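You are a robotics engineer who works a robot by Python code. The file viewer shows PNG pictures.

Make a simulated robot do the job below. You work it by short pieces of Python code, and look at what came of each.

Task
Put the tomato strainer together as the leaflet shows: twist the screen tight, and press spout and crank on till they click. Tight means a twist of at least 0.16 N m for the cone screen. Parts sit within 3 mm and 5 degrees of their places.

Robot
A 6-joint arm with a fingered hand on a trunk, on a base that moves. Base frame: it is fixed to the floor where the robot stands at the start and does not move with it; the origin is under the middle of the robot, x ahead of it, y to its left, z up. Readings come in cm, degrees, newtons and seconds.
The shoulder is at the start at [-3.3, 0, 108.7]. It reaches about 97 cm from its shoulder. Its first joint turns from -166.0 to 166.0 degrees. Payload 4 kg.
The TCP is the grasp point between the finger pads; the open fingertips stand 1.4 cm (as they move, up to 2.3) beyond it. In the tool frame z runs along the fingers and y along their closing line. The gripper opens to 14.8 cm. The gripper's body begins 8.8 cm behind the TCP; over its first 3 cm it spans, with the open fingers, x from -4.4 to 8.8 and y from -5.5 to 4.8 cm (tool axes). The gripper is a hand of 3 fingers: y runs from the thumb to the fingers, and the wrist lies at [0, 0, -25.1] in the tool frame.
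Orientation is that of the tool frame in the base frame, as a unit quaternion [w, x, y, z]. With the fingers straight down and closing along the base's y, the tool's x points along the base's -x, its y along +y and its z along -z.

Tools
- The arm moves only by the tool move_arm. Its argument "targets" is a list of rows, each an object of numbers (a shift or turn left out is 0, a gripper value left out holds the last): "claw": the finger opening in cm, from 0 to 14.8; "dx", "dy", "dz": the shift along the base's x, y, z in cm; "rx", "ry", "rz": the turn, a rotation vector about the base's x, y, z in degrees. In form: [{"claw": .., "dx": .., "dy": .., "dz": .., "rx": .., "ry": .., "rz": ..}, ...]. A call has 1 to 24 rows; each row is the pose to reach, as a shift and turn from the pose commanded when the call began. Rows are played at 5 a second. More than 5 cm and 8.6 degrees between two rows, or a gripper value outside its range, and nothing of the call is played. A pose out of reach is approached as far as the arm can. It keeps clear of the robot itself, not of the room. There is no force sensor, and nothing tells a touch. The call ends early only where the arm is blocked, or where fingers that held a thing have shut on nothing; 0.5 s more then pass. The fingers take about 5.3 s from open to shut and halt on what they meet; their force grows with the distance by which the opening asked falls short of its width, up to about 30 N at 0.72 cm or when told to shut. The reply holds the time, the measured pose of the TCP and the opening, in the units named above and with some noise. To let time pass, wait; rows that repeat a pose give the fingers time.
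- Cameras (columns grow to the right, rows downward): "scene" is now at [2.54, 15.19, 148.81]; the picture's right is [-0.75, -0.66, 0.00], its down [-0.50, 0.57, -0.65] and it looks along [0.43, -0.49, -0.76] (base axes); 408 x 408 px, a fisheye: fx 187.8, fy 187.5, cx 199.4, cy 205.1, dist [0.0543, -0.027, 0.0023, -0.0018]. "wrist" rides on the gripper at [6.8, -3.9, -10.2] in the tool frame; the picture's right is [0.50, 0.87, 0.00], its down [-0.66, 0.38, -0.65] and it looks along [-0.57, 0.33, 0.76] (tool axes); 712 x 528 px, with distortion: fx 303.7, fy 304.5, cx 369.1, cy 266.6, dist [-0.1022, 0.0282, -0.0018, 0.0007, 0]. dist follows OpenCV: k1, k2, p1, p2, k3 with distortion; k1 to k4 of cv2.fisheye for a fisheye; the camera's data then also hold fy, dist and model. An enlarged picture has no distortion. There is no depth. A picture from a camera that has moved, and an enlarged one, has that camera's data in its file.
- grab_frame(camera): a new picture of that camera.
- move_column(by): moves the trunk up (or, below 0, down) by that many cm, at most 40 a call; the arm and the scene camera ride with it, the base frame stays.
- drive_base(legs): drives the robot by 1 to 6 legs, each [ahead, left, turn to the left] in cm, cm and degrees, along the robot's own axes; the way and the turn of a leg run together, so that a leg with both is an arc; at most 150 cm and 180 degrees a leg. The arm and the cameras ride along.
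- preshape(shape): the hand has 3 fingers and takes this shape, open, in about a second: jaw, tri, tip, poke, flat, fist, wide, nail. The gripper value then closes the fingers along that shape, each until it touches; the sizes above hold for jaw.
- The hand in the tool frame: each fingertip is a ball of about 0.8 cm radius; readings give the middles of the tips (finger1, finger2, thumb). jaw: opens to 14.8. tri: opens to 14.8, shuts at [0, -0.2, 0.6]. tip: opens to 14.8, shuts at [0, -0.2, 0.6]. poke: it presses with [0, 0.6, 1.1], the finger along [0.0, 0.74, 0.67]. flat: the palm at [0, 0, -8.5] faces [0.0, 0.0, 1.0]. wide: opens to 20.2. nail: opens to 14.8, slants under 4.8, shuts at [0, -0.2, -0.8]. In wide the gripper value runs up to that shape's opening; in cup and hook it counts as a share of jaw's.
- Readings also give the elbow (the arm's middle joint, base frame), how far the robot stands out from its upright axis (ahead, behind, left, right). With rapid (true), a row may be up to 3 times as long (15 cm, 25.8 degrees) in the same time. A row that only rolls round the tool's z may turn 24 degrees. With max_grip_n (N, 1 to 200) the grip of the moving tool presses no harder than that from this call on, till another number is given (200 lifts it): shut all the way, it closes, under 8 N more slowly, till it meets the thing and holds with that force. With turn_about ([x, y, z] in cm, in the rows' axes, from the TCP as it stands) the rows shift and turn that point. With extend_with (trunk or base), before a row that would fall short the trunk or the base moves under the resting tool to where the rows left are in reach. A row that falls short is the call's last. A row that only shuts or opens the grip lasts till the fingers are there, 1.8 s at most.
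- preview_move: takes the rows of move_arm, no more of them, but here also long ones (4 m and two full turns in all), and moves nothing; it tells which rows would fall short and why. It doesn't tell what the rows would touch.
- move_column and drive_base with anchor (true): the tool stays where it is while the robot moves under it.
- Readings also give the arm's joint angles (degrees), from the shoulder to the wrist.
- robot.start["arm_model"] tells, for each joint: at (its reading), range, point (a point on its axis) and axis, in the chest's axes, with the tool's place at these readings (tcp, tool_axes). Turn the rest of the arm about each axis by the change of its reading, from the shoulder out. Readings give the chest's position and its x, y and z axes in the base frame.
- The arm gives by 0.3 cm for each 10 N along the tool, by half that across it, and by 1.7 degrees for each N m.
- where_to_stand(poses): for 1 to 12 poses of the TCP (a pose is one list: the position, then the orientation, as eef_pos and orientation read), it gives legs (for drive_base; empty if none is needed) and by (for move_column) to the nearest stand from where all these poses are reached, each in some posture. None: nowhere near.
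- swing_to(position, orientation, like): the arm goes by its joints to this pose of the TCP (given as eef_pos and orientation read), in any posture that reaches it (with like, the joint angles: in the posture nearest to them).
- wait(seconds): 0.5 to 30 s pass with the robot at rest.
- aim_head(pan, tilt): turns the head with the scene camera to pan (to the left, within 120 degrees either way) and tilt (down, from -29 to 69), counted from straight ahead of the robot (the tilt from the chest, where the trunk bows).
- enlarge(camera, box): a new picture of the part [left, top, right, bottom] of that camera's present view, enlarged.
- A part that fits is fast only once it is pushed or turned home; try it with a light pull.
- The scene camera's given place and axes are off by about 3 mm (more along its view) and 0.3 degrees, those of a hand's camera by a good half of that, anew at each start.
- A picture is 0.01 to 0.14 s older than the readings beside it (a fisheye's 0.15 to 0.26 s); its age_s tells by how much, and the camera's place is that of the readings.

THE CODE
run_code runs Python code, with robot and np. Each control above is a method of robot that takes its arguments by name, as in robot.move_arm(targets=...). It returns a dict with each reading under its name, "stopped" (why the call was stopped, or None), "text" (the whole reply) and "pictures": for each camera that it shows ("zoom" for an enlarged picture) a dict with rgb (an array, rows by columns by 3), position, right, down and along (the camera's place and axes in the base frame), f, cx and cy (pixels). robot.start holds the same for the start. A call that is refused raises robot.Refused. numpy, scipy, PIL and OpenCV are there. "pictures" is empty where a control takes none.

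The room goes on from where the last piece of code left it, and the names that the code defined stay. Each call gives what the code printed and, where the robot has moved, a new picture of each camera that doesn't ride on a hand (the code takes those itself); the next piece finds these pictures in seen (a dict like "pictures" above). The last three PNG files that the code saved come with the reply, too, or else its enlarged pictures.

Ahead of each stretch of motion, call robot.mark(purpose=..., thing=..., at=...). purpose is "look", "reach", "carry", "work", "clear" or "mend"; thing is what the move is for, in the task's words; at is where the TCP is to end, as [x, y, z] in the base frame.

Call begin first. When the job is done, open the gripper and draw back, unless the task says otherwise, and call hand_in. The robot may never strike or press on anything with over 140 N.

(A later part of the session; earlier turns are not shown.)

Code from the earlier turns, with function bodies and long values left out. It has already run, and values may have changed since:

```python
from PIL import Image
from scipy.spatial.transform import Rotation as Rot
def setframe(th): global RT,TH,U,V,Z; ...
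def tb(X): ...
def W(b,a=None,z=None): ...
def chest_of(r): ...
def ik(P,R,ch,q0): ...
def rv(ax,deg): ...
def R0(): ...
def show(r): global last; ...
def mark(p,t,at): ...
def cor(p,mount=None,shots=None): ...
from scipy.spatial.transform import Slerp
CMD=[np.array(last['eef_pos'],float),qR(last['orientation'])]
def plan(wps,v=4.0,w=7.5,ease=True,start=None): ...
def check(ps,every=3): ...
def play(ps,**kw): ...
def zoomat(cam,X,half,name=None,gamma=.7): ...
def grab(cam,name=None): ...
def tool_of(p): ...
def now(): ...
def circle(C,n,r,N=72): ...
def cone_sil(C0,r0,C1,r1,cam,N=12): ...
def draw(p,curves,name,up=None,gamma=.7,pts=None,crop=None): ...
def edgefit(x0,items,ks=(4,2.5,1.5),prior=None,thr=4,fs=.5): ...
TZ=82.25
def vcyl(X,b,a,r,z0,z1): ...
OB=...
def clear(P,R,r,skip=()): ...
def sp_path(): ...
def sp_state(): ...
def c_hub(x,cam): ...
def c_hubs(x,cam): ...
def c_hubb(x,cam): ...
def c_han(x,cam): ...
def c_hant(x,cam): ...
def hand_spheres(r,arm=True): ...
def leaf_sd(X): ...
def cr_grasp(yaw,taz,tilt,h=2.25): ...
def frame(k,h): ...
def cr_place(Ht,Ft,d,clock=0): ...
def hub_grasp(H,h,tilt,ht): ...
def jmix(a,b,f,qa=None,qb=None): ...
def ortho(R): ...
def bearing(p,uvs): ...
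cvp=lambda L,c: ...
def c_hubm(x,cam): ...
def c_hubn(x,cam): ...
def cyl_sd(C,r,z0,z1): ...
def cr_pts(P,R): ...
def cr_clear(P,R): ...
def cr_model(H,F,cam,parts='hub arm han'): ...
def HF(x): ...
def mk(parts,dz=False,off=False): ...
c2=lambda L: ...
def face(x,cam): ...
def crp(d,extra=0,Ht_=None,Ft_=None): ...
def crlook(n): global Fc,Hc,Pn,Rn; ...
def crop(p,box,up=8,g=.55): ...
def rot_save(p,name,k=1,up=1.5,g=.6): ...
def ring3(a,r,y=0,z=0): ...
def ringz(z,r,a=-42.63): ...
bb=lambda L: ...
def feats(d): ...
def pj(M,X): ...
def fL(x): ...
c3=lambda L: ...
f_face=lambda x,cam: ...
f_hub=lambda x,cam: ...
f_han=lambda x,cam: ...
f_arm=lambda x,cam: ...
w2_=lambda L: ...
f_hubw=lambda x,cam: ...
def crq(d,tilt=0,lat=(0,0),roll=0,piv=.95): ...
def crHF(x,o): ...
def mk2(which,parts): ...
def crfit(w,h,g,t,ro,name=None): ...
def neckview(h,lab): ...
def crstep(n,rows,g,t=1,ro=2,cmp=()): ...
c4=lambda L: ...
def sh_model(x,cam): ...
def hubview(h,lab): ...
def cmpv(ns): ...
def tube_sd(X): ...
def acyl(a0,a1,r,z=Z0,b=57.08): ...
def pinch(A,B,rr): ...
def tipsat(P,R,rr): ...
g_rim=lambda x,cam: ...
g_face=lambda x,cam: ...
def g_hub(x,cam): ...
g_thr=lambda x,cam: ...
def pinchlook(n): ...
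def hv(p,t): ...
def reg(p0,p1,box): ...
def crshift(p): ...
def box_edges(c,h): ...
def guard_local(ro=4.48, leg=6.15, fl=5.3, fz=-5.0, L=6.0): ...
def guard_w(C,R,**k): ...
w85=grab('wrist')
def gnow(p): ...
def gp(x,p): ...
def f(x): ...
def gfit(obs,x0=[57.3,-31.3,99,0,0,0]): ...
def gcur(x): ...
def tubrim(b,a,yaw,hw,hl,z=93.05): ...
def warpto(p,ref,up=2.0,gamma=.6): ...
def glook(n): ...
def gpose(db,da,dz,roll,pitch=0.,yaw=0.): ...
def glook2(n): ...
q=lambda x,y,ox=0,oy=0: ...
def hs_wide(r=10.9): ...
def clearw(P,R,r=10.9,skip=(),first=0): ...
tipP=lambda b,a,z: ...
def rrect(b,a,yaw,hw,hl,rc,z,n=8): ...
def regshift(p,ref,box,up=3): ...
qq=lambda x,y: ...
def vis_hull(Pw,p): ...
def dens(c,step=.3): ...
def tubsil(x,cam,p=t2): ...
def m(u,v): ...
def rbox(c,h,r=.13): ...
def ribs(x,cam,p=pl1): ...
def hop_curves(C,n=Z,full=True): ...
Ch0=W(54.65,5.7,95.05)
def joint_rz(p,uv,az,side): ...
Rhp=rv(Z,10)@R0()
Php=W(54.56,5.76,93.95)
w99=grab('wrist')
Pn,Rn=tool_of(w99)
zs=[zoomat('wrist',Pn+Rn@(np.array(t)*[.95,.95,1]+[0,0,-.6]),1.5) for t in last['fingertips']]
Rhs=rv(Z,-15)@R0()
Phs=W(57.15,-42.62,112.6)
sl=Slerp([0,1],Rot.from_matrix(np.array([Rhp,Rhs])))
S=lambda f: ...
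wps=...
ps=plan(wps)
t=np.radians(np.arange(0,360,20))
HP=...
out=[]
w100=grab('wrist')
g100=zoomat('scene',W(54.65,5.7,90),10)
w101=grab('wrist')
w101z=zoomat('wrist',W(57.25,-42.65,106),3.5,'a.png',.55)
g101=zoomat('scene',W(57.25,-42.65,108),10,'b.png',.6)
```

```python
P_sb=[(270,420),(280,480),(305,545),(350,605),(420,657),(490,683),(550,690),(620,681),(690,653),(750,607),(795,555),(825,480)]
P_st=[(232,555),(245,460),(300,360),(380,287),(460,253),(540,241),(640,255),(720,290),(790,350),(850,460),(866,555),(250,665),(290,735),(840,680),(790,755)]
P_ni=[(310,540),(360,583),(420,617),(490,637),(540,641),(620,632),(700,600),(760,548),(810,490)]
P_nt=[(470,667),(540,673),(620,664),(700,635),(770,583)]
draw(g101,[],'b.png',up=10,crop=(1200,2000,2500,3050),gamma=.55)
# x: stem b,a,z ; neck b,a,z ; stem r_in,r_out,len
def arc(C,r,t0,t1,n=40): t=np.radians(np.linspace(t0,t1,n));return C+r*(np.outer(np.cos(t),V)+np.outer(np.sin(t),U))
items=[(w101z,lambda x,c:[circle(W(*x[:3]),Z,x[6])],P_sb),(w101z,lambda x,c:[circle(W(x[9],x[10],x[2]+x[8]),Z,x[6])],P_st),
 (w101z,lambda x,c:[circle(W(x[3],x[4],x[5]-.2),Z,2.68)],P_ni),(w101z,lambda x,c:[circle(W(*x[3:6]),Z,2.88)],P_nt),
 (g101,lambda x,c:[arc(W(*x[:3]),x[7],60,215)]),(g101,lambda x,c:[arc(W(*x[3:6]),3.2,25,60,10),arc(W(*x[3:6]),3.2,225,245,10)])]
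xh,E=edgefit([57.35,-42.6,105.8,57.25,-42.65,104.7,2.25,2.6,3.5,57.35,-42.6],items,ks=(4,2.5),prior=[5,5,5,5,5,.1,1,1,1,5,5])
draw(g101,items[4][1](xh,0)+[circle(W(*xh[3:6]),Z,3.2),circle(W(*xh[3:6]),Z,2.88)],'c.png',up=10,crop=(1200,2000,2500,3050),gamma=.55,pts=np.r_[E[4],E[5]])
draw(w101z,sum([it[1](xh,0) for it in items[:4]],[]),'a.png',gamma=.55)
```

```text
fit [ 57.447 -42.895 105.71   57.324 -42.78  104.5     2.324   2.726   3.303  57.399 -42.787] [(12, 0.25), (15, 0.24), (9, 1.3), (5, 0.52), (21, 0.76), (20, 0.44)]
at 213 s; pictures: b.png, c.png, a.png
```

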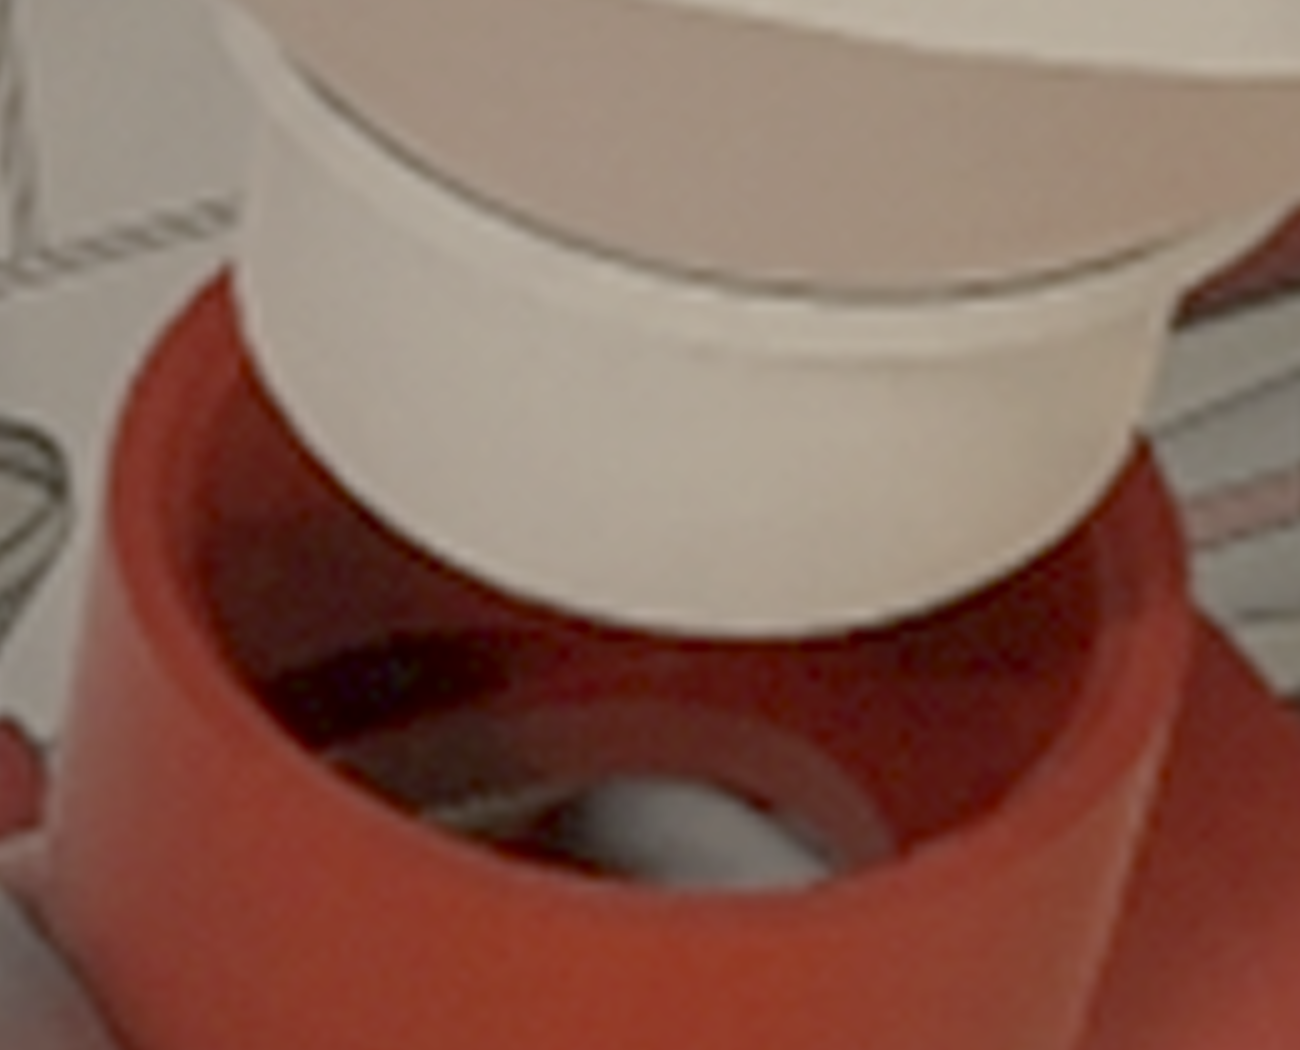

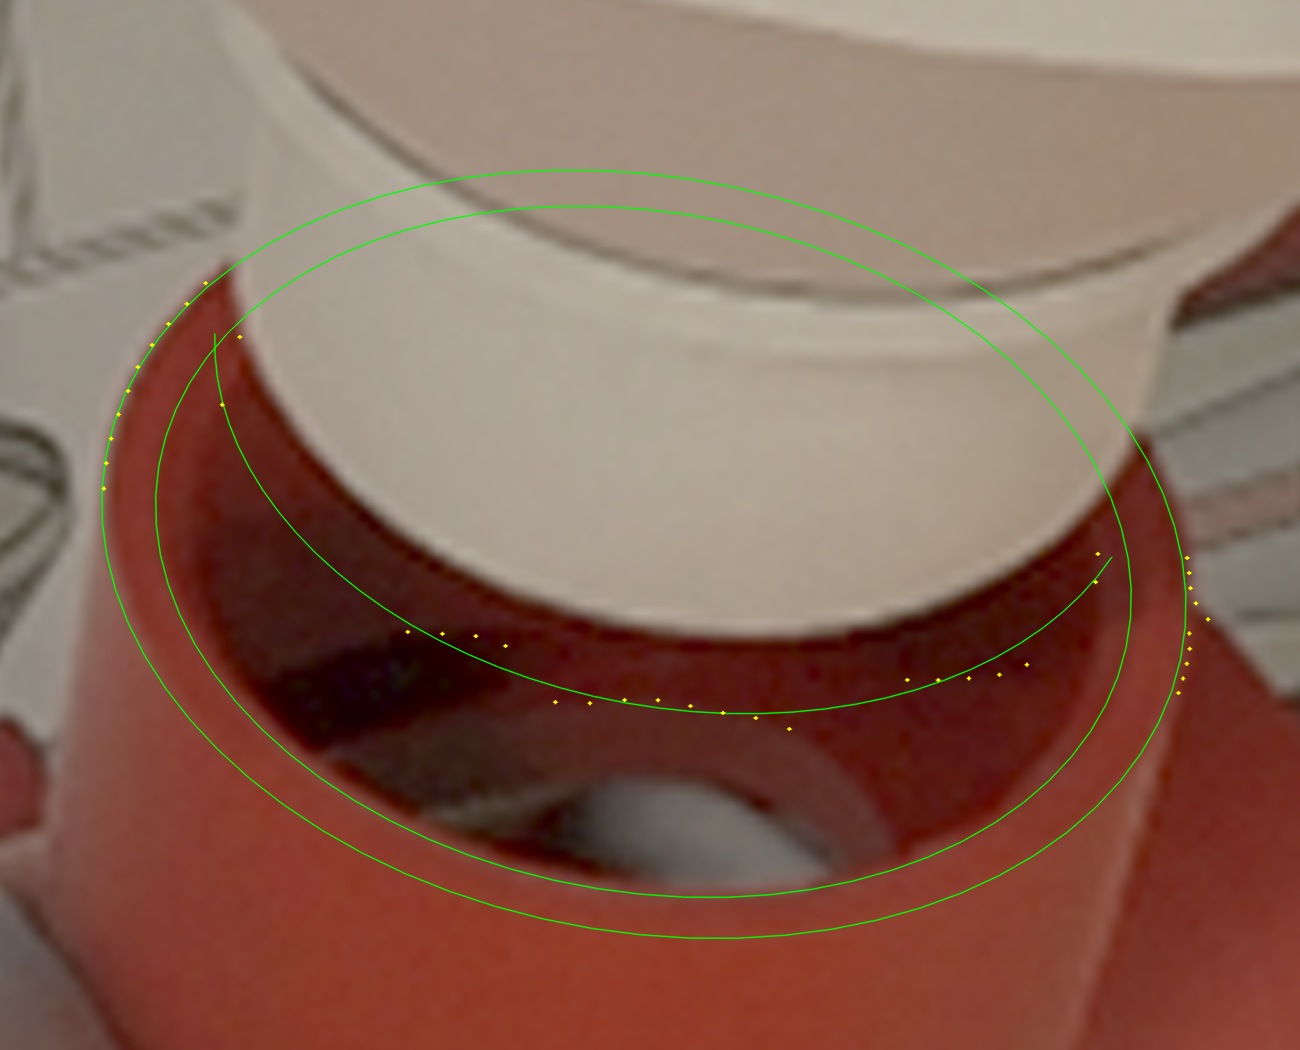

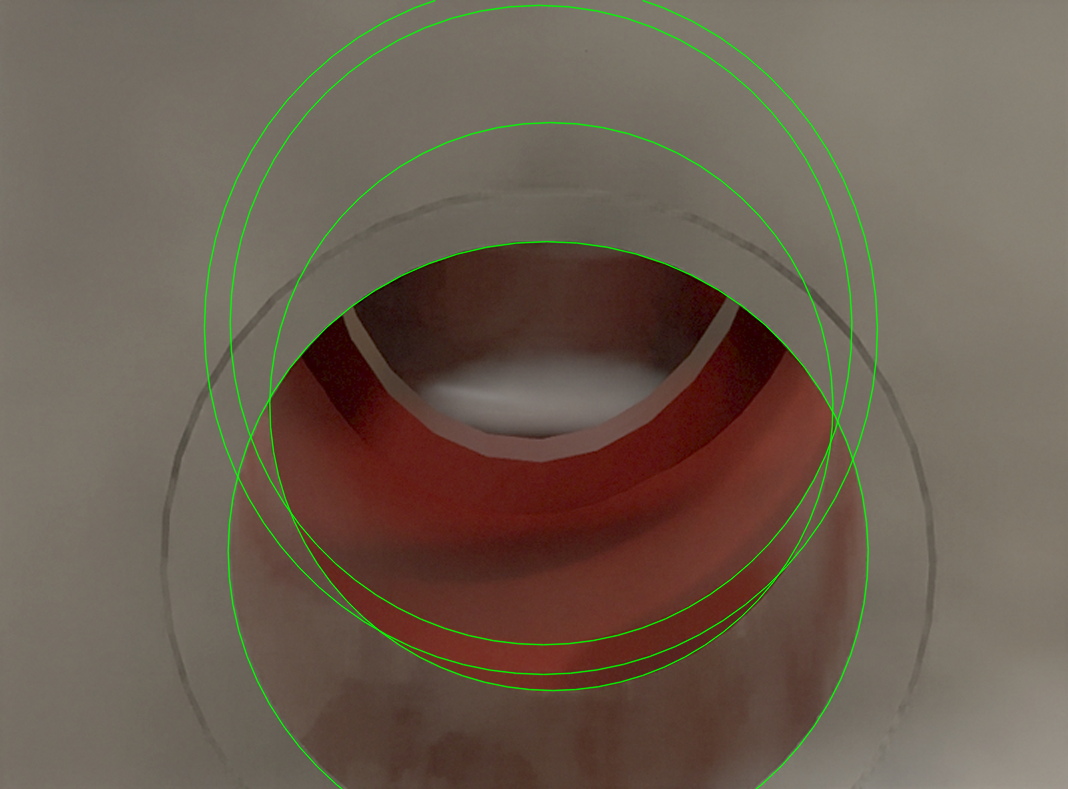

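```python
q10=lambda L:[((x+1200+.5)/4-.5,(y+2000+.5)/4-.5) for x,y in L]
P_so=q10([(233,275),(250,360),(300,440),(400,535),(500,590),(600,622),(750,639),(900,620),(1000,580),(1080,520),(1130,440)])
P_no=q10([(225,265),(170,325),(130,390),(106,480),(1150,440),(1180,530),(1188,620)])
P_nn=q10([(300,748),(400,810),(500,857),(700,888),(850,872),(950,835)])
items2=items[:2]+[(w101z,lambda x,c:[circle(W(x[3],x[4],x[5]-.2),Z,x[11])],P_ni),(w101z,lambda x,c:[circle(W(*x[3:6]),Z,x[11]+.2)],P_nt),
 (g101,lambda x,c:[circle(W(*x[:3]),Z,x[7])],P_so),(g101,lambda x,c:[circle(W(*x[3:6]),Z,x[12])],P_no),(g101,lambda x,c:[circle(W(x[3],x[4],x[5]-.2),Z,x[11])],P_nn)]
xh,E=edgefit([57.35,-42.6,106.2,57.25,-42.65,104.6,2.25,2.6,3.3,57.35,-42.6,2.7,3.2],items2,ks=(4,),prior=[5,5,5,5,5,.2,1,1,1,5,5,.1,.1])
print('stem - neck',(xh[:3]-xh[3:6]).round(2))
draw(g101,sum([it[1](xh,0) for it in items2[4:]],[]),'c.png',up=10,crop=(1200,2000,2500,3050),gamma=.55)
```

```text
fit [ 57.401 -42.707 106.238  57.32  -42.764 104.543   2.27    2.543   3.17   57.361 -42.622   2.673   3.204] [(12, 0.39), (15, 0.5), (9, 1.39), (5, 0.54), (11, 0.66), (7, 0.48), (6, 0.23)]
stem - neck [0.08 0.06 1.69]
at 213 s; pictures: c.png
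```

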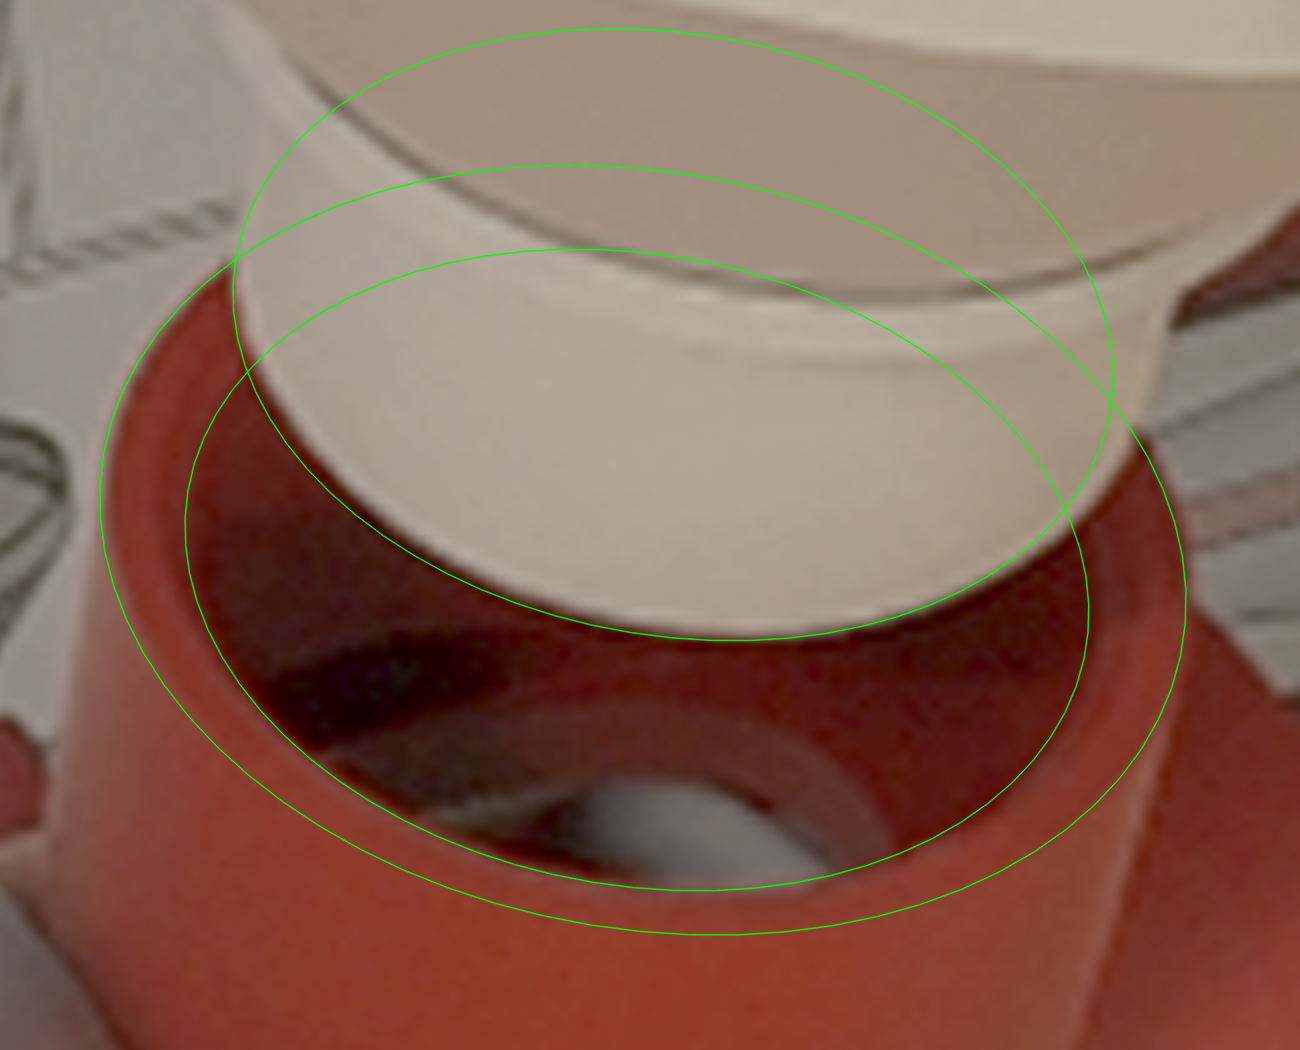

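```python
Phs=W(57.08,-42.65,112.5)
mark('carry','hopper',Phs)
r=play([(Phs+d*Z,Rhs,None) for d in (4.0,3.3,2.7,2.1,1.4,.7,.25,0)])
now();w102=grab('wrist');w102z=zoomat('wrist',W(57.25,-42.65,103),3.5,'a.png',.55);g102=zoomat('scene',W(57.25,-42.65,108),11,'b.png',.6)
Image.fromarray(np.dstack([draw(w101,[],None).mean(2),draw(w102,[],None).mean(2),draw(w102,[],None).mean(2)]).astype(np.uint8)).save('c.png')
```

```text
t 214.5 stopped None tcp(b,a,z) [ 57.28 -42.73 112.55] rot [  0.1  -0.2 -14.9] w 17.03 q [15.2, 1.9, 0.0, 97.2, 2.6, 71.7, -1.4]
  tips [[7.86, 4.53, 0.04], [-7.88, 4.57, 0.08], [0.01, -8.99, 0.01]] base [5.7, -35.88, -19.0] chest [0.03, -33.49, 109.16]
  err [ 0.2  -0.08  0.05] [ 0.09 -0.24  0.06]
  cam-tcp [ 57.21 -42.79 112.67] err [ 0.13 -0.14  0.17] [-0.12 -0.34  0.17]
at 215 s; pictures: scene, a.png, b.png, c.png
```

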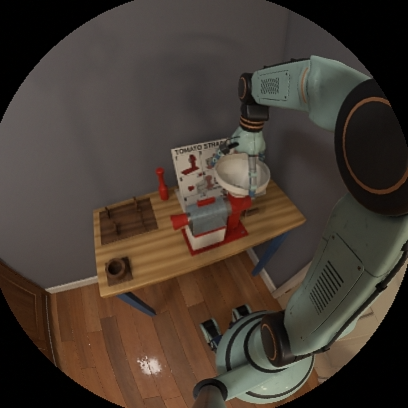

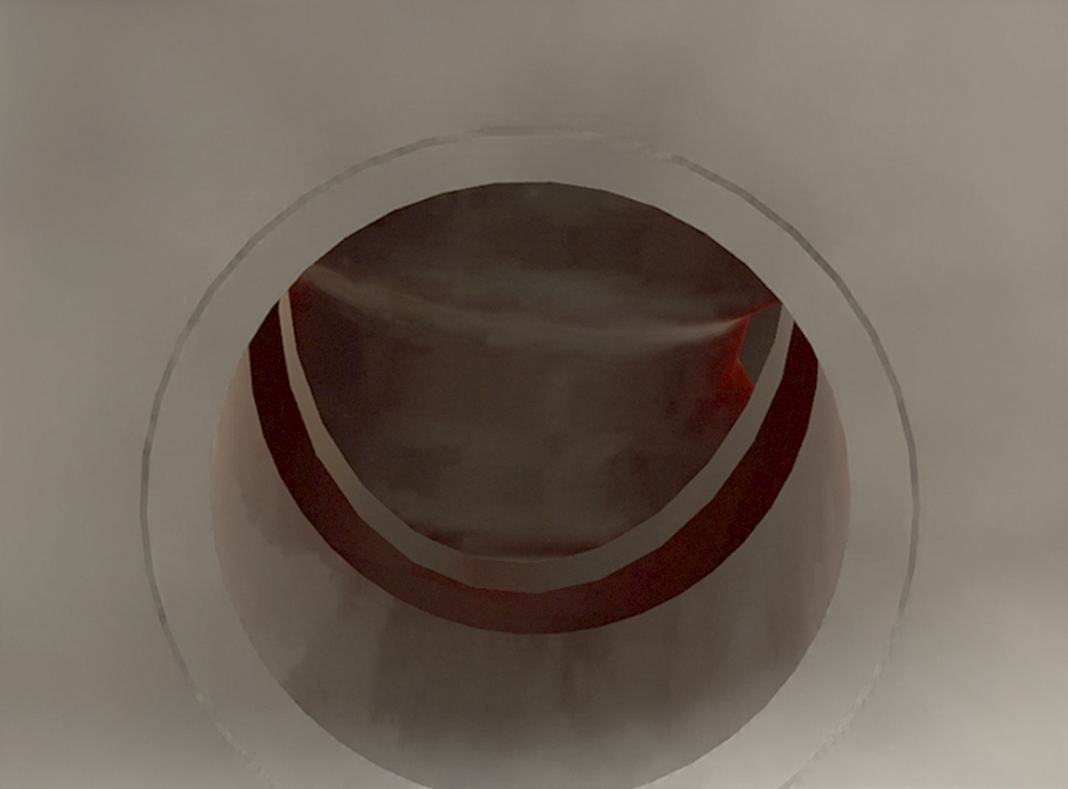

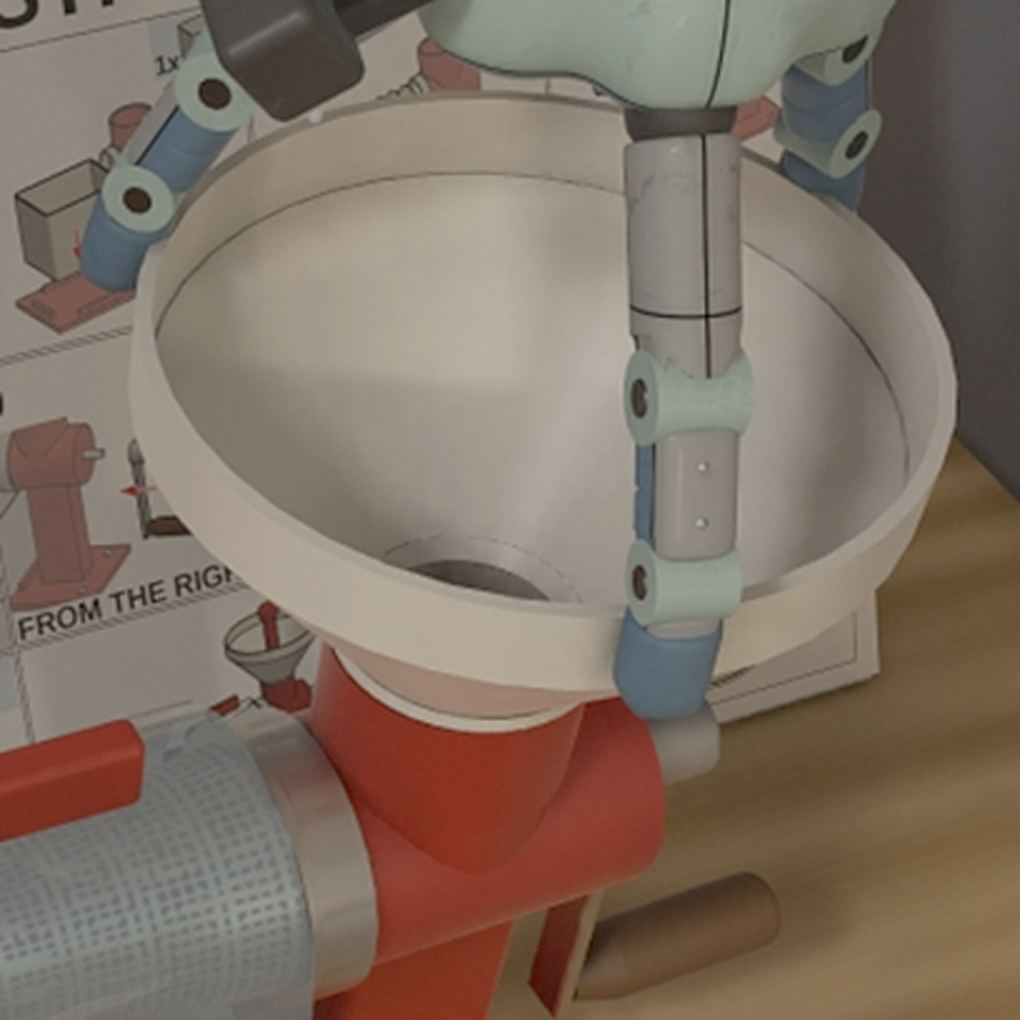

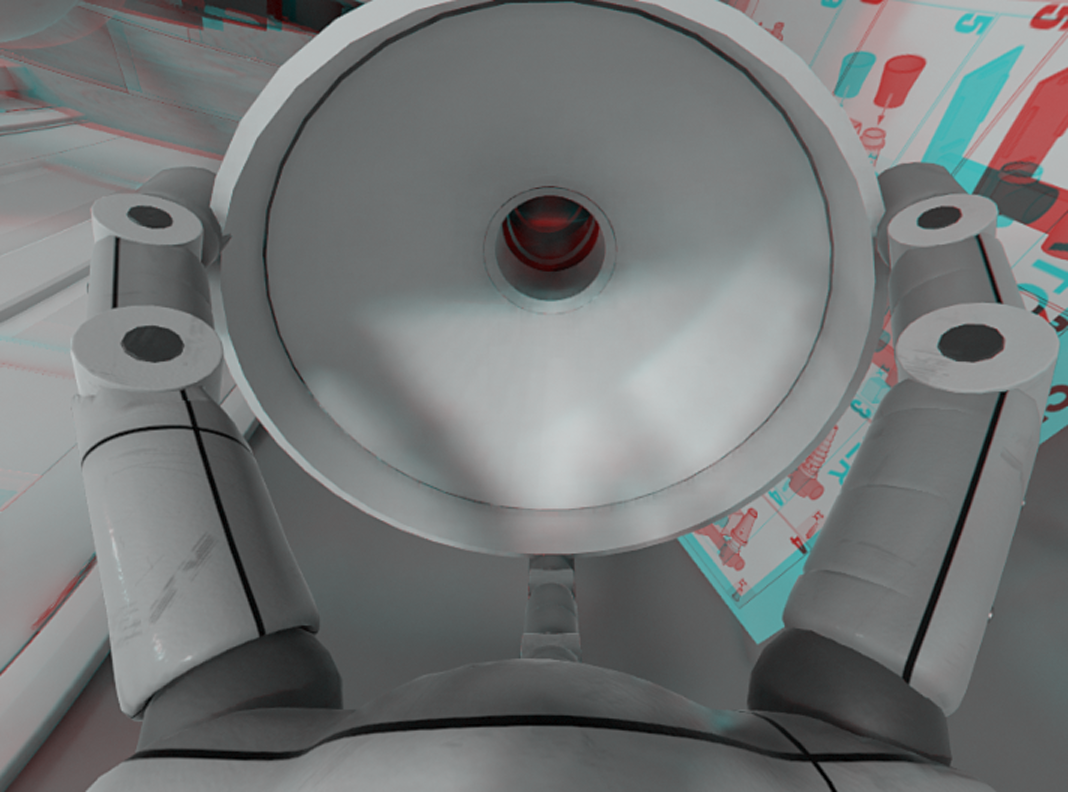

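```python
pl3=zoomat('scene',W(84.2,-22,91),11)
def plg(B,n,cam,rb=2.15,rs=1.2,rk=1.75,L=17.4,hb=7.5,hs=9.2,hk0=14.3,hk1=15.5):
    return cone_sil(B,rb,B+hb*n,rb,cam,12)+cone_sil(B+hs*n,rs,B+hk0*n,rs,cam,10)+cone_sil(B+hk1*n,rk,B+(L-.3)*n,rk,cam,4)+[circle(B,n,rb),circle(B+hb*n,n,rb),circle(B+(L-.1)*n,n,rk-.1)]
Bp=W(84.2,-22,TZ)
draw(pl3,plg(Bp,Z,cor(pl3)['position']),'a.png',up=5,crop=(700,450,1450,1600))
draw(w85,plg(Bp,Z,cor(w85)['position']),'b.png',up=6,crop=(3200,600,4272,1400))
print(robot.start['arm_model']['joints'] if 'joints' in robot.start['arm_model'] else robot.start['arm_model'])
for tilt in (0,4,8,12,16):
    R=rv(U,-tilt)@rv(Z,10)@R0()
    print(tilt,[ (lambda s:(s[0].round(0).tolist(),round(float(s[1]),2),s[2]))(ik(W(84.1,-22,z),R,chest_of(last),[-8,40,0,50,0,70,0])) for z in (96,99.3,104)])
for tilt in (0,8,12):
    R=rv(U,-tilt)@rv(Z,-15)@R0();print('over hopper',tilt,[ (lambda s:(s[0].round(0).tolist(),round(float(s[1]),2),s[2]))(ik(W(57.1,-42.6,z),R,chest_of(last),last['joint angles'])) for z in (118,128,133)])
```

```text
{'at': [66.34, -7.95, 0.0, 97.22, 8.51, 87.0, -156.51], 'range': [[-164.0, 164.0], [-84.0, 118.0], [0.0, 0.0], [2.0, 147.0], [-164.0, 164.0], [-115.0, 115.0], [-172.0, 172.0]], 'point': [[3.0, 0.0, -16.75], [3.0, 0.0, 0.0], [2.38, 1.42, 11.12], [2.43, 1.29, 37.61], [6.85, -8.79, 41.55], [16.28, -30.32, 41.85], [17.41, -30.32, 34.94]], 'axis': [[0.0, 0.0, -1.0], [0.9159, 0.4013, 0.0], [0.0, 0.0, 0.0], [0.9159, 0.4013, 0.0], [0.4013, -0.9159, 0.0127], [0.9051, 0.3986, 0.148], [0.1614, 0.0, -0.9869]], 'slides': [False, False, False, False, False, False, False], 'tcp': [20.33, -30.32, 17.11], 'tool_axes': [[-0.9869, -0.0001, -0.1614], [-0.0001, 1.0, 0.0], [0.1614, 0.0, -0.9869]]}
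0 [([-9.0, 61.0, 0.0, 20.0, -1.0, 89.0, -2.0], 0.0, True), ([-9.0, 63.0, 0.0, 12.0, -1.0, 96.0, -2.0], 0.29, True), ([-9.0, 59.0, 0.0, 12.0, -1.0, 98.0, -2.0], 1.03, True)]
4 [([-9.0, 52.0, 0.0, 38.0, -2.0, 76.0, -1.0], 0.0, True), ([-9.0, 52.0, 0.0, 33.0, -2.0, 81.0, -1.0], 0.0, True), ([-9.0, 56.0, 0.0, 17.0, -2.0, 94.0, -2.0], 0.0, True)]
8 [([-9.0, 47.0, 0.0, 48.0, -3.0, 67.0, -1.0], 0.0, True), ([-9.0, 46.0, 0.0, 45.0, -3.0, 72.0, -1.0], 0.0, True), ([-9.0, 46.0, 0.0, 37.0, -3.0, 79.0, -1.0], 0.0, True)]
12 [([-9.0, 44.0, 0.0, 56.0, -4.0, 59.0, 0.0], 0.0, True), ([-10.0, 42.0, 0.0, 54.0, -4.0, 63.0, 0.0], 0.0, True), ([-10.0, 41.0, 0.0, 48.0, -4.0, 70.0, -0.0], 0.0, True)]
16 [([-10.0, 41.0, 0.0, 63.0, -5.0, 51.0, 1.0], 0.0, True), ([-10.0, 39.0, 0.0, 61.0, -5.0, 56.0, 1.0], 0.0, True), ([-10.0, 37.0, 0.0, 56.0, -5.0, 62.0, 1.0], 0.0, True)]
over hopper 0 [([16.0, 1.0, 0.0, 90.0, 3.0, 81.0, -1.0], 0.0, True), ([16.0, 2.0, 0.0, 71.0, 3.0, 98.0, -1.0], 0.0, True), ([17.0, 5.0, 0.0, 58.0, 3.0, 108.0, -1.0], 0.0, True)]
over hopper 8 [([17.0, -4.0, 0.0, 96.0, 5.0, 71.0, -4.0], 0.0, True), ([18.0, -3.0, 0.0, 79.0, 5.0, 88.0, -3.0], 0.0, True), ([18.0, -1.0, 0.0, 67.0, 5.0, 97.0, -2.0], 0.0, True)]
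over hopper 12 [([18.0, -7.0, 0.0, 100.0, 7.0, 67.0, -5.0], 0.0, True), ([19.0, -6.0, 0.0, 82.0, 7.0, 83.0, -4.0], 0.0, True), ([19.0, -4.0, 0.0, 71.0, 7.0, 92.0, -3.0], 0.0, True)]
at 215 s; pictures: a.png, b.png
```

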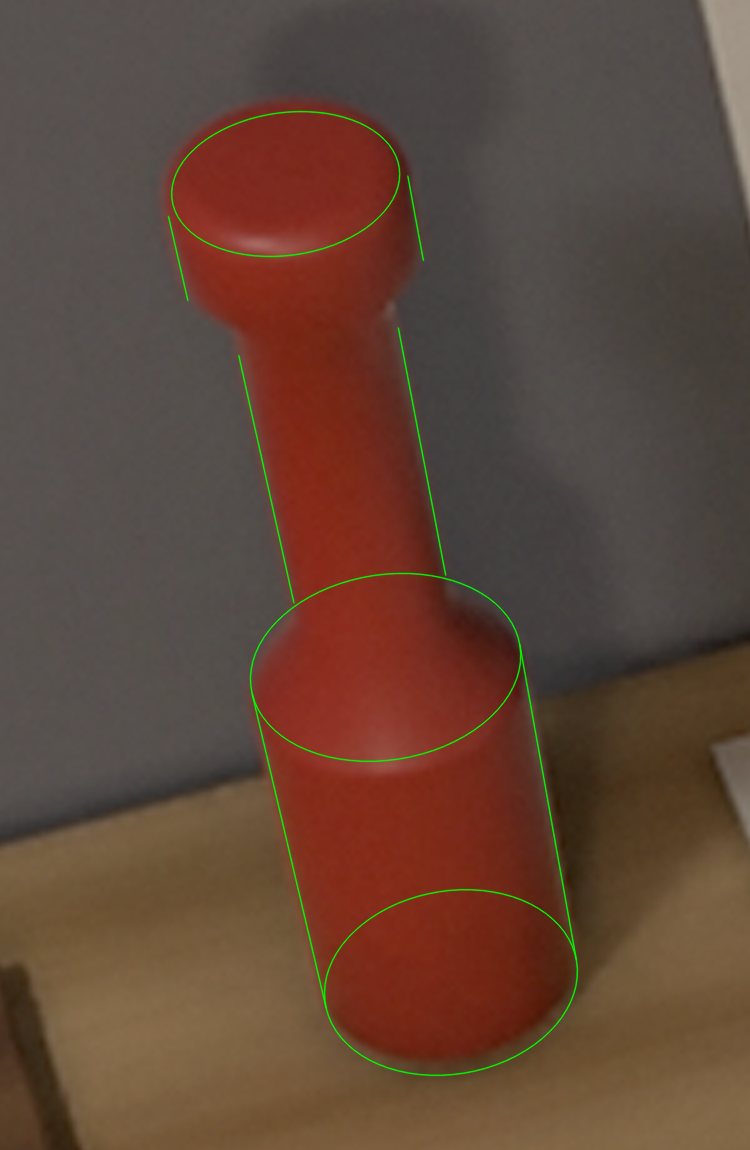

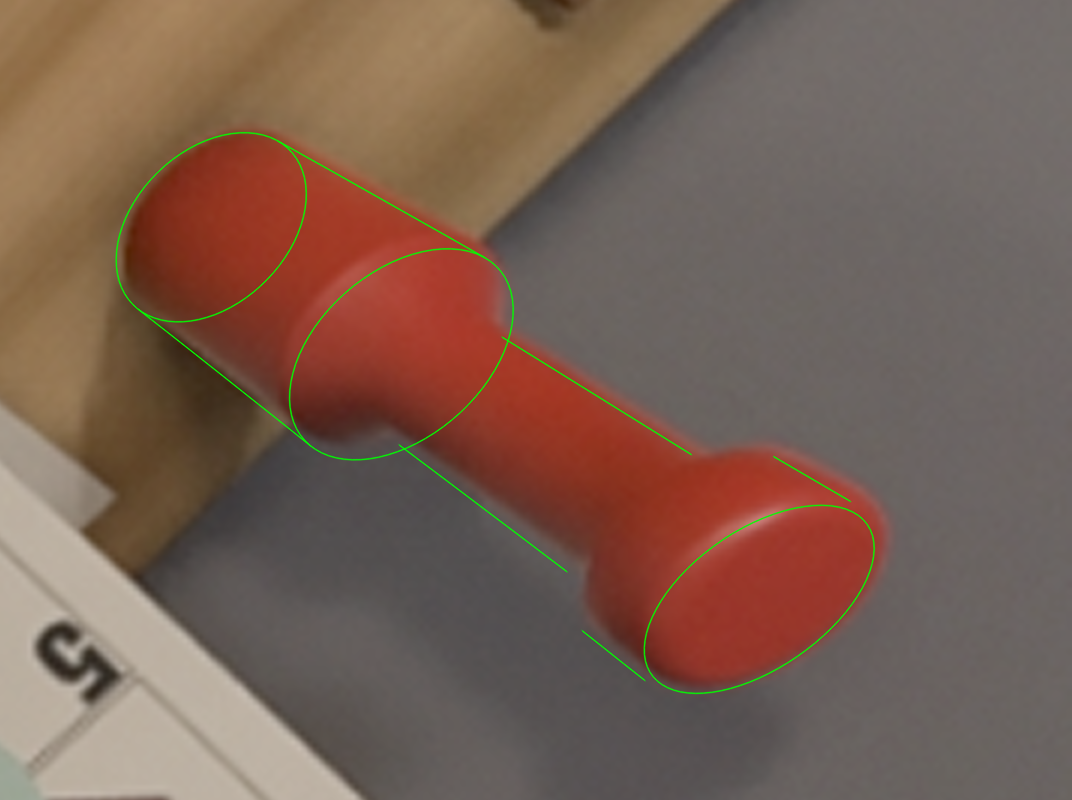

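```python
OB['hopper']=lambda X:np.minimum.reduce([vcyl(X,57.3,-42.7,r_,z0,113.7) for r_,z0 in((8.55,111),(7,109),(5.3,107),(3.6,104.5))])
OB['plunger']=lambda X:np.minimum.reduce([vcyl(X,84.2,-21.95,2.2,TZ,90.5),vcyl(X,84.2,-21.95,1.2,TZ,99),vcyl(X,84.2,-21.95,1.8,97,99.7)])
Rpp=rv(U,-7)@rv(Z,12)@R0();Ppp=W(84.1,-21.9,98.55)-.55*Rpp[:,2]
sl=Slerp([0,1],Rot.from_matrix(np.array([Rhs,Rpp])));S=lambda f:sl(f).as_matrix()
ps0=[(Phs-.12*Z,Rhs,None),(Phs-.1*Z,Rhs,17.8),(Phs-.05*Z,Rhs,18.4),(Phs+.3*Z,Rhs,18.8),(Phs+1.5*Z,Rhs,18.8),(Phs+3*Z,Rhs,18.6)]
wps=[(W(59.5,-40,117.3),S(.1),6.,2),(W(68,-29,116),S(.5),6.,2),(W(76,-21.5,110.5),S(.9),6.,1.8),(W(82,-21.3,104.5),Rpp,6.,1.4),(Ppp+3.2*Z,Rpp,6.,.9)]
ps1=plan(wps,start=ps0[-1][:2],ease=False);ps=ps0+ps1;check(ps,3)
w=18.6
for i,(P,R,c) in enumerate(ps1):
    w=max(w-.52,6);rr=w/2+.8
    print(i,tb(P).round(1),round(w,1),clearw(P,R,rr) if rr>8.2 else clear(P,R,rr))
print([clear(Ppp+d*Z,Rpp,3.8) for d in (2,1,0)],[clear(Ppp+d*Z,Rpp,3.8,skip=('plunger',)) for d in (2,1,0)])
```

```text
0 [ 57.1 -42.6 112.4] [15.  2.  0. 97.  3. 72. -1.] 0.0 True wrist [ 57.1 -42.6 137.5]
3 [ 57.1 -42.6 112.8] [15.  2.  0. 97.  3. 72. -1.] 0.0 True wrist [ 57.1 -42.6 137.9]
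6 [ 58.2 -41.4 116.7] [13.  2.  0. 90.  2. 78. -0.] 0.0 True wrist [ 58.1 -41.4 141.8]
9 [ 61.8 -37.1 117.2] [ 7.  5.  0. 85.  1. 79.  2.] 0.0 True wrist [ 61.2 -37.  142.3]
12 [ 65.4 -32.2 116.6] [-0. 10.  0. 79. -0. 79.  5.] 0.0 True wrist [ 64.2 -32.1 141.7]
15 [ 68.9 -28.  115.7] [-5. 15.  0. 73. -2. 79.  5.] 0.0 True wrist [ 67.2 -27.8 140.8]
18 [ 72.4 -23.9 113.5] [-10.  22.   0.  66.  -3.  78.   5.] 0.0 True wrist [ 70.2 -23.7 138.5]
21 [ 75.7 -21.5 110.7] [-11.  28.   0.  61.  -3.  77.   2.] 0.0 True wrist [ 73.  -21.5 135.7]
24 [ 78.9 -21.4 107.8] [-11.  34.   0.  54.  -3.  76.   0.] 0.0 True wrist [ 76.  -21.3 132.7]
27 [ 81.6 -21.3 104.9] [-10.  41.   0.  47.  -3.  77.  -2.] 0.0 True wrist [ 78.6 -21.3 129.8]
30 [ 83.5 -21.7 102.8] [-10.  46.   0.  40.  -3.  78.  -3.] 0.0 True wrist [ 80.5 -21.7 127.8]
31 [ 84.  -21.9 102.3] [-9. 47.  0. 38. -3. 78. -3.] 0.0 True wrist [ 81.  -21.9 127.2]
0 [ 58.2 -41.4 116.7] 18.1 (2.47, 'hopper')
1 [ 59.4 -40.1 117.3] 17.6 (2.79, 'hopper')
2 [ 60.6 -38.7 117.3] 17.0 (2.55, 'hopper')
3 [ 61.8 -37.1 117.2] 16.5 (2.26, 'hopper')
4 [ 63.  -35.5 117. ] 16.0 (1.95, 'hopper')
5 [ 64.2 -33.8 116.8] 15.5 (1.92, 'hopper')
6 [ 65.4 -32.2 116.6] 15.0 (2.43, 'hopper')
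7 [ 66.5 -30.7 116.4] 14.4 (3.42, 'hopper')
8 [ 67.7 -29.3 116.1] 13.9 (4.62, 'hopper')
9 [ 68.9 -28.  115.7] 13.4 (5.93, 'hopper')
10 [ 70.  -26.6 115.1] 12.9 (7.45, 'hopper')
11 [ 71.2 -25.2 114.4] 12.4 (8.97, 'leaf')
12 [ 72.4 -23.9 113.5] 11.8 (7.55, 'leaf')
13 [ 73.5 -22.8 112.6] 11.3 (6.12, 'leaf')
14 [ 74.6 -22.  111.7] 10.8 (4.75, 'leaf')
15 [ 75.7 -21.5 110.7] 10.3 (3.56, 'leaf')
16 [ 76.8 -21.5 109.8] 9.8 (2.52, 'leaf')
17 [ 77.8 -21.4 108.8] 9.2 (1.66, 'leaf')
18 [ 78.9 -21.4 107.8] 8.7 (1.28, 'leaf')
19 [ 79.9 -21.3 106.8] 8.2 (0.96, 'leaf')
20 [ 80.8 -21.3 105.8] 7.7 (0.97, 'leaf')
21 [ 81.6 -21.3 104.9] 7.2 (1.12, 'leaf')
22 [ 82.3 -21.3 104.1] 6.6 (1.51, 'leaf')
23 [ 83.  -21.4 103.5] 6.1 (1.9, 'leaf')
24 [ 83.5 -21.7 102.8] 6 (2.02, 'leaf')
25 [ 84.  -21.9 102.3] 6 (1.69, 'plunger')
[(1.2, 'plunger'), (0.9, 'leaf'), (0.64, 'leaf')] [(1.54, 'leaf'), (0.9, 'leaf'), (0.64, 'leaf')]
at 215 s; pictures: none, as the robot has not moved
```

```python
Rpp=rv(V,-2.5)@rv(U,-6.5)@rv(Z,15)@R0();Ppp=W(84.1,-21.9,98.55)-.55*Rpp[:,2];print(tb(Rpp[:,2]))
sl=Slerp([0,1],Rot.from_matrix(np.array([Rhs,Rpp])));S=lambda f:sl(f).as_matrix()
wps=[(W(59.5,-40,117.3),S(.1),5.6,2),(W(68,-28.5,116.2),S(.5),5.6,2.1),(W(76,-20.3,110.8),S(.9),5.6,1.8),(W(82,-20.6,104.7),Rpp,5.6,1.4),(Ppp+3.2*Z,Rpp,5.6,.9)]
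ps1=plan(wps,start=ps0[-1][:2],ease=False);check(ps0+ps1,8)
w=18.6;cl=[]
for i,(P,R,c) in enumerate(ps1):
    w=max(w-.5,5.6);rr=w/2+.8;cl.append(clearw(P,R,rr) if rr>8.2 else clear(P,R,rr))
print(cl,[clear(Ppp+d*Z,Rpp,3.6,skip=('plunger',)) for d in (2,1,0)])
assert min(cl)[0]>1.3
mark('clear','hopper',ps0[-1][0]);r=play(ps0)
if not r['stopped']:
    mark('reach','plunger',Ppp);r=play(ps1[:13],max_grip_n=12)
    print('width',r['gripper_width'])
    if not r['stopped'] and r['gripper_width']<12.5: r=play(ps1[13:])
now();w103=grab('wrist');draw(w103,plg(W(84.2,-21.95,TZ),Z,cor(w103)['position']),'a.png')
g103=zoomat('scene',W(84.2,-22,99),14,'b.png');g103b=zoomat('scene',W(57.25,-42.65,108),11,'c.png',.6)
```

```text
[ 0.113 -0.043 -0.993]
0 [ 57.1 -42.6 112.4] [15.  2.  0. 97.  3. 72. -1.] 0.0 True wrist [ 57.1 -42.6 137.5]
8 [ 60.7 -38.5 117.3] [ 8.  4.  0. 86.  1. 80.  1.] 0.0 True wrist [ 60.3 -38.2 142.4]
16 [ 70.4 -25.4 115.2] [-9. 19.  0. 68. -4. 80.  5.] 0.0 True wrist [ 68.7 -24.5 140.2]
24 [ 79.2 -20.4 107.8] [-13.  36.   0.  50.  -6.  79.  -1.] 0.0 True wrist [ 76.5 -19.3 132.7]
31 [ 84.  -21.9 102.3] [-10.  49.   0.  35.  -5.  81.  -5.] 0.0 True wrist [ 81.2 -20.8 127.2]
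[(2.5, 'hopper'), (2.81, 'hopper'), (2.58, 'hopper'), (2.3, 'hopper'), (2.05, 'hopper'), (2.19, 'hopper'), (2.91, 'hopper'), (4.03, 'hopper'), (5.32, 'hopper'), (6.76, 'hopper'), (8.4, 'hopper'), (8.53, 'leaf'), (7.13, 'leaf'), (5.79, 'leaf'), (4.71, 'leaf'), (3.8, 'leaf'), (2.96, 'leaf'), (2.39, 'leaf'), (2.2, 'leaf'), (2.11, 'leaf'), (2.14, 'leaf'), (2.3, 'leaf'), (2.54, 'leaf'), (2.74, 'leaf'), (2.36, 'plunger'), (1.61, 'plunger')] [(1.93, 'leaf'), (1.38, 'leaf'), (1.13, 'leaf')]
t 216.7 stopped None tcp(b,a,z) [ 57.02 -42.64 115.64] rot [ -0.   -0.3 -14.9] w 18.65 q [15.4, 0.9, 0.0, 93.5, 2.6, 76.5, -1.4]
  tips [[8.69, 4.98, -0.62], [-8.77, 5.0, -0.59], [-0.03, -10.09, -0.64]] base [5.7, -35.88, -19.0] chest [0.03, -33.49, 109.15]
  err [-0.06  0.01  0.14] [-0.07 -0.25  0.06]
t 219.8 stopped None tcp(b,a,z) [ 72.72 -22.39 113.58] rot [-2.4 -4.7  7.1] w 5.63 q [-11.9, 23.2, 0.0, 63.7, -5.0, 79.7, 4.8]
  tips [[3.08, 1.87, 0.57], [-3.16, 1.85, 0.64], [-0.01, -3.54, 0.57]] base [5.69, -35.88, -19.0] chest [0.01, -33.51, 109.15]
  err [0.   0.08 0.02] [ 0.08 -0.16  0.14]
width 5.63
t 222.9 stopped None tcp(b,a,z) [ 84.11 -21.87 102.27] rot [-3.2 -5.9 15. ] w 5.66 q [-10.4, 49.6, 0.0, 33.8, -5.2, 81.6, -4.9]
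  tips [[3.08, 1.87, 0.57], [-3.16, 1.85, 0.64], [-0.01, -3.54, 0.57]] base [5.7, -35.88, -19.0] chest [0.04, -33.49, 109.15]
  err [ 0.07  0.   -0.03] [ 0.06  0.26 -0.14]
  cam-tcp [ 84.22 -21.98 102.34] err [ 0.18 -0.1   0.05] [ 0.05  0.2  -0.06]
at 223 s; pictures: scene, a.png, b.png, c.png
```

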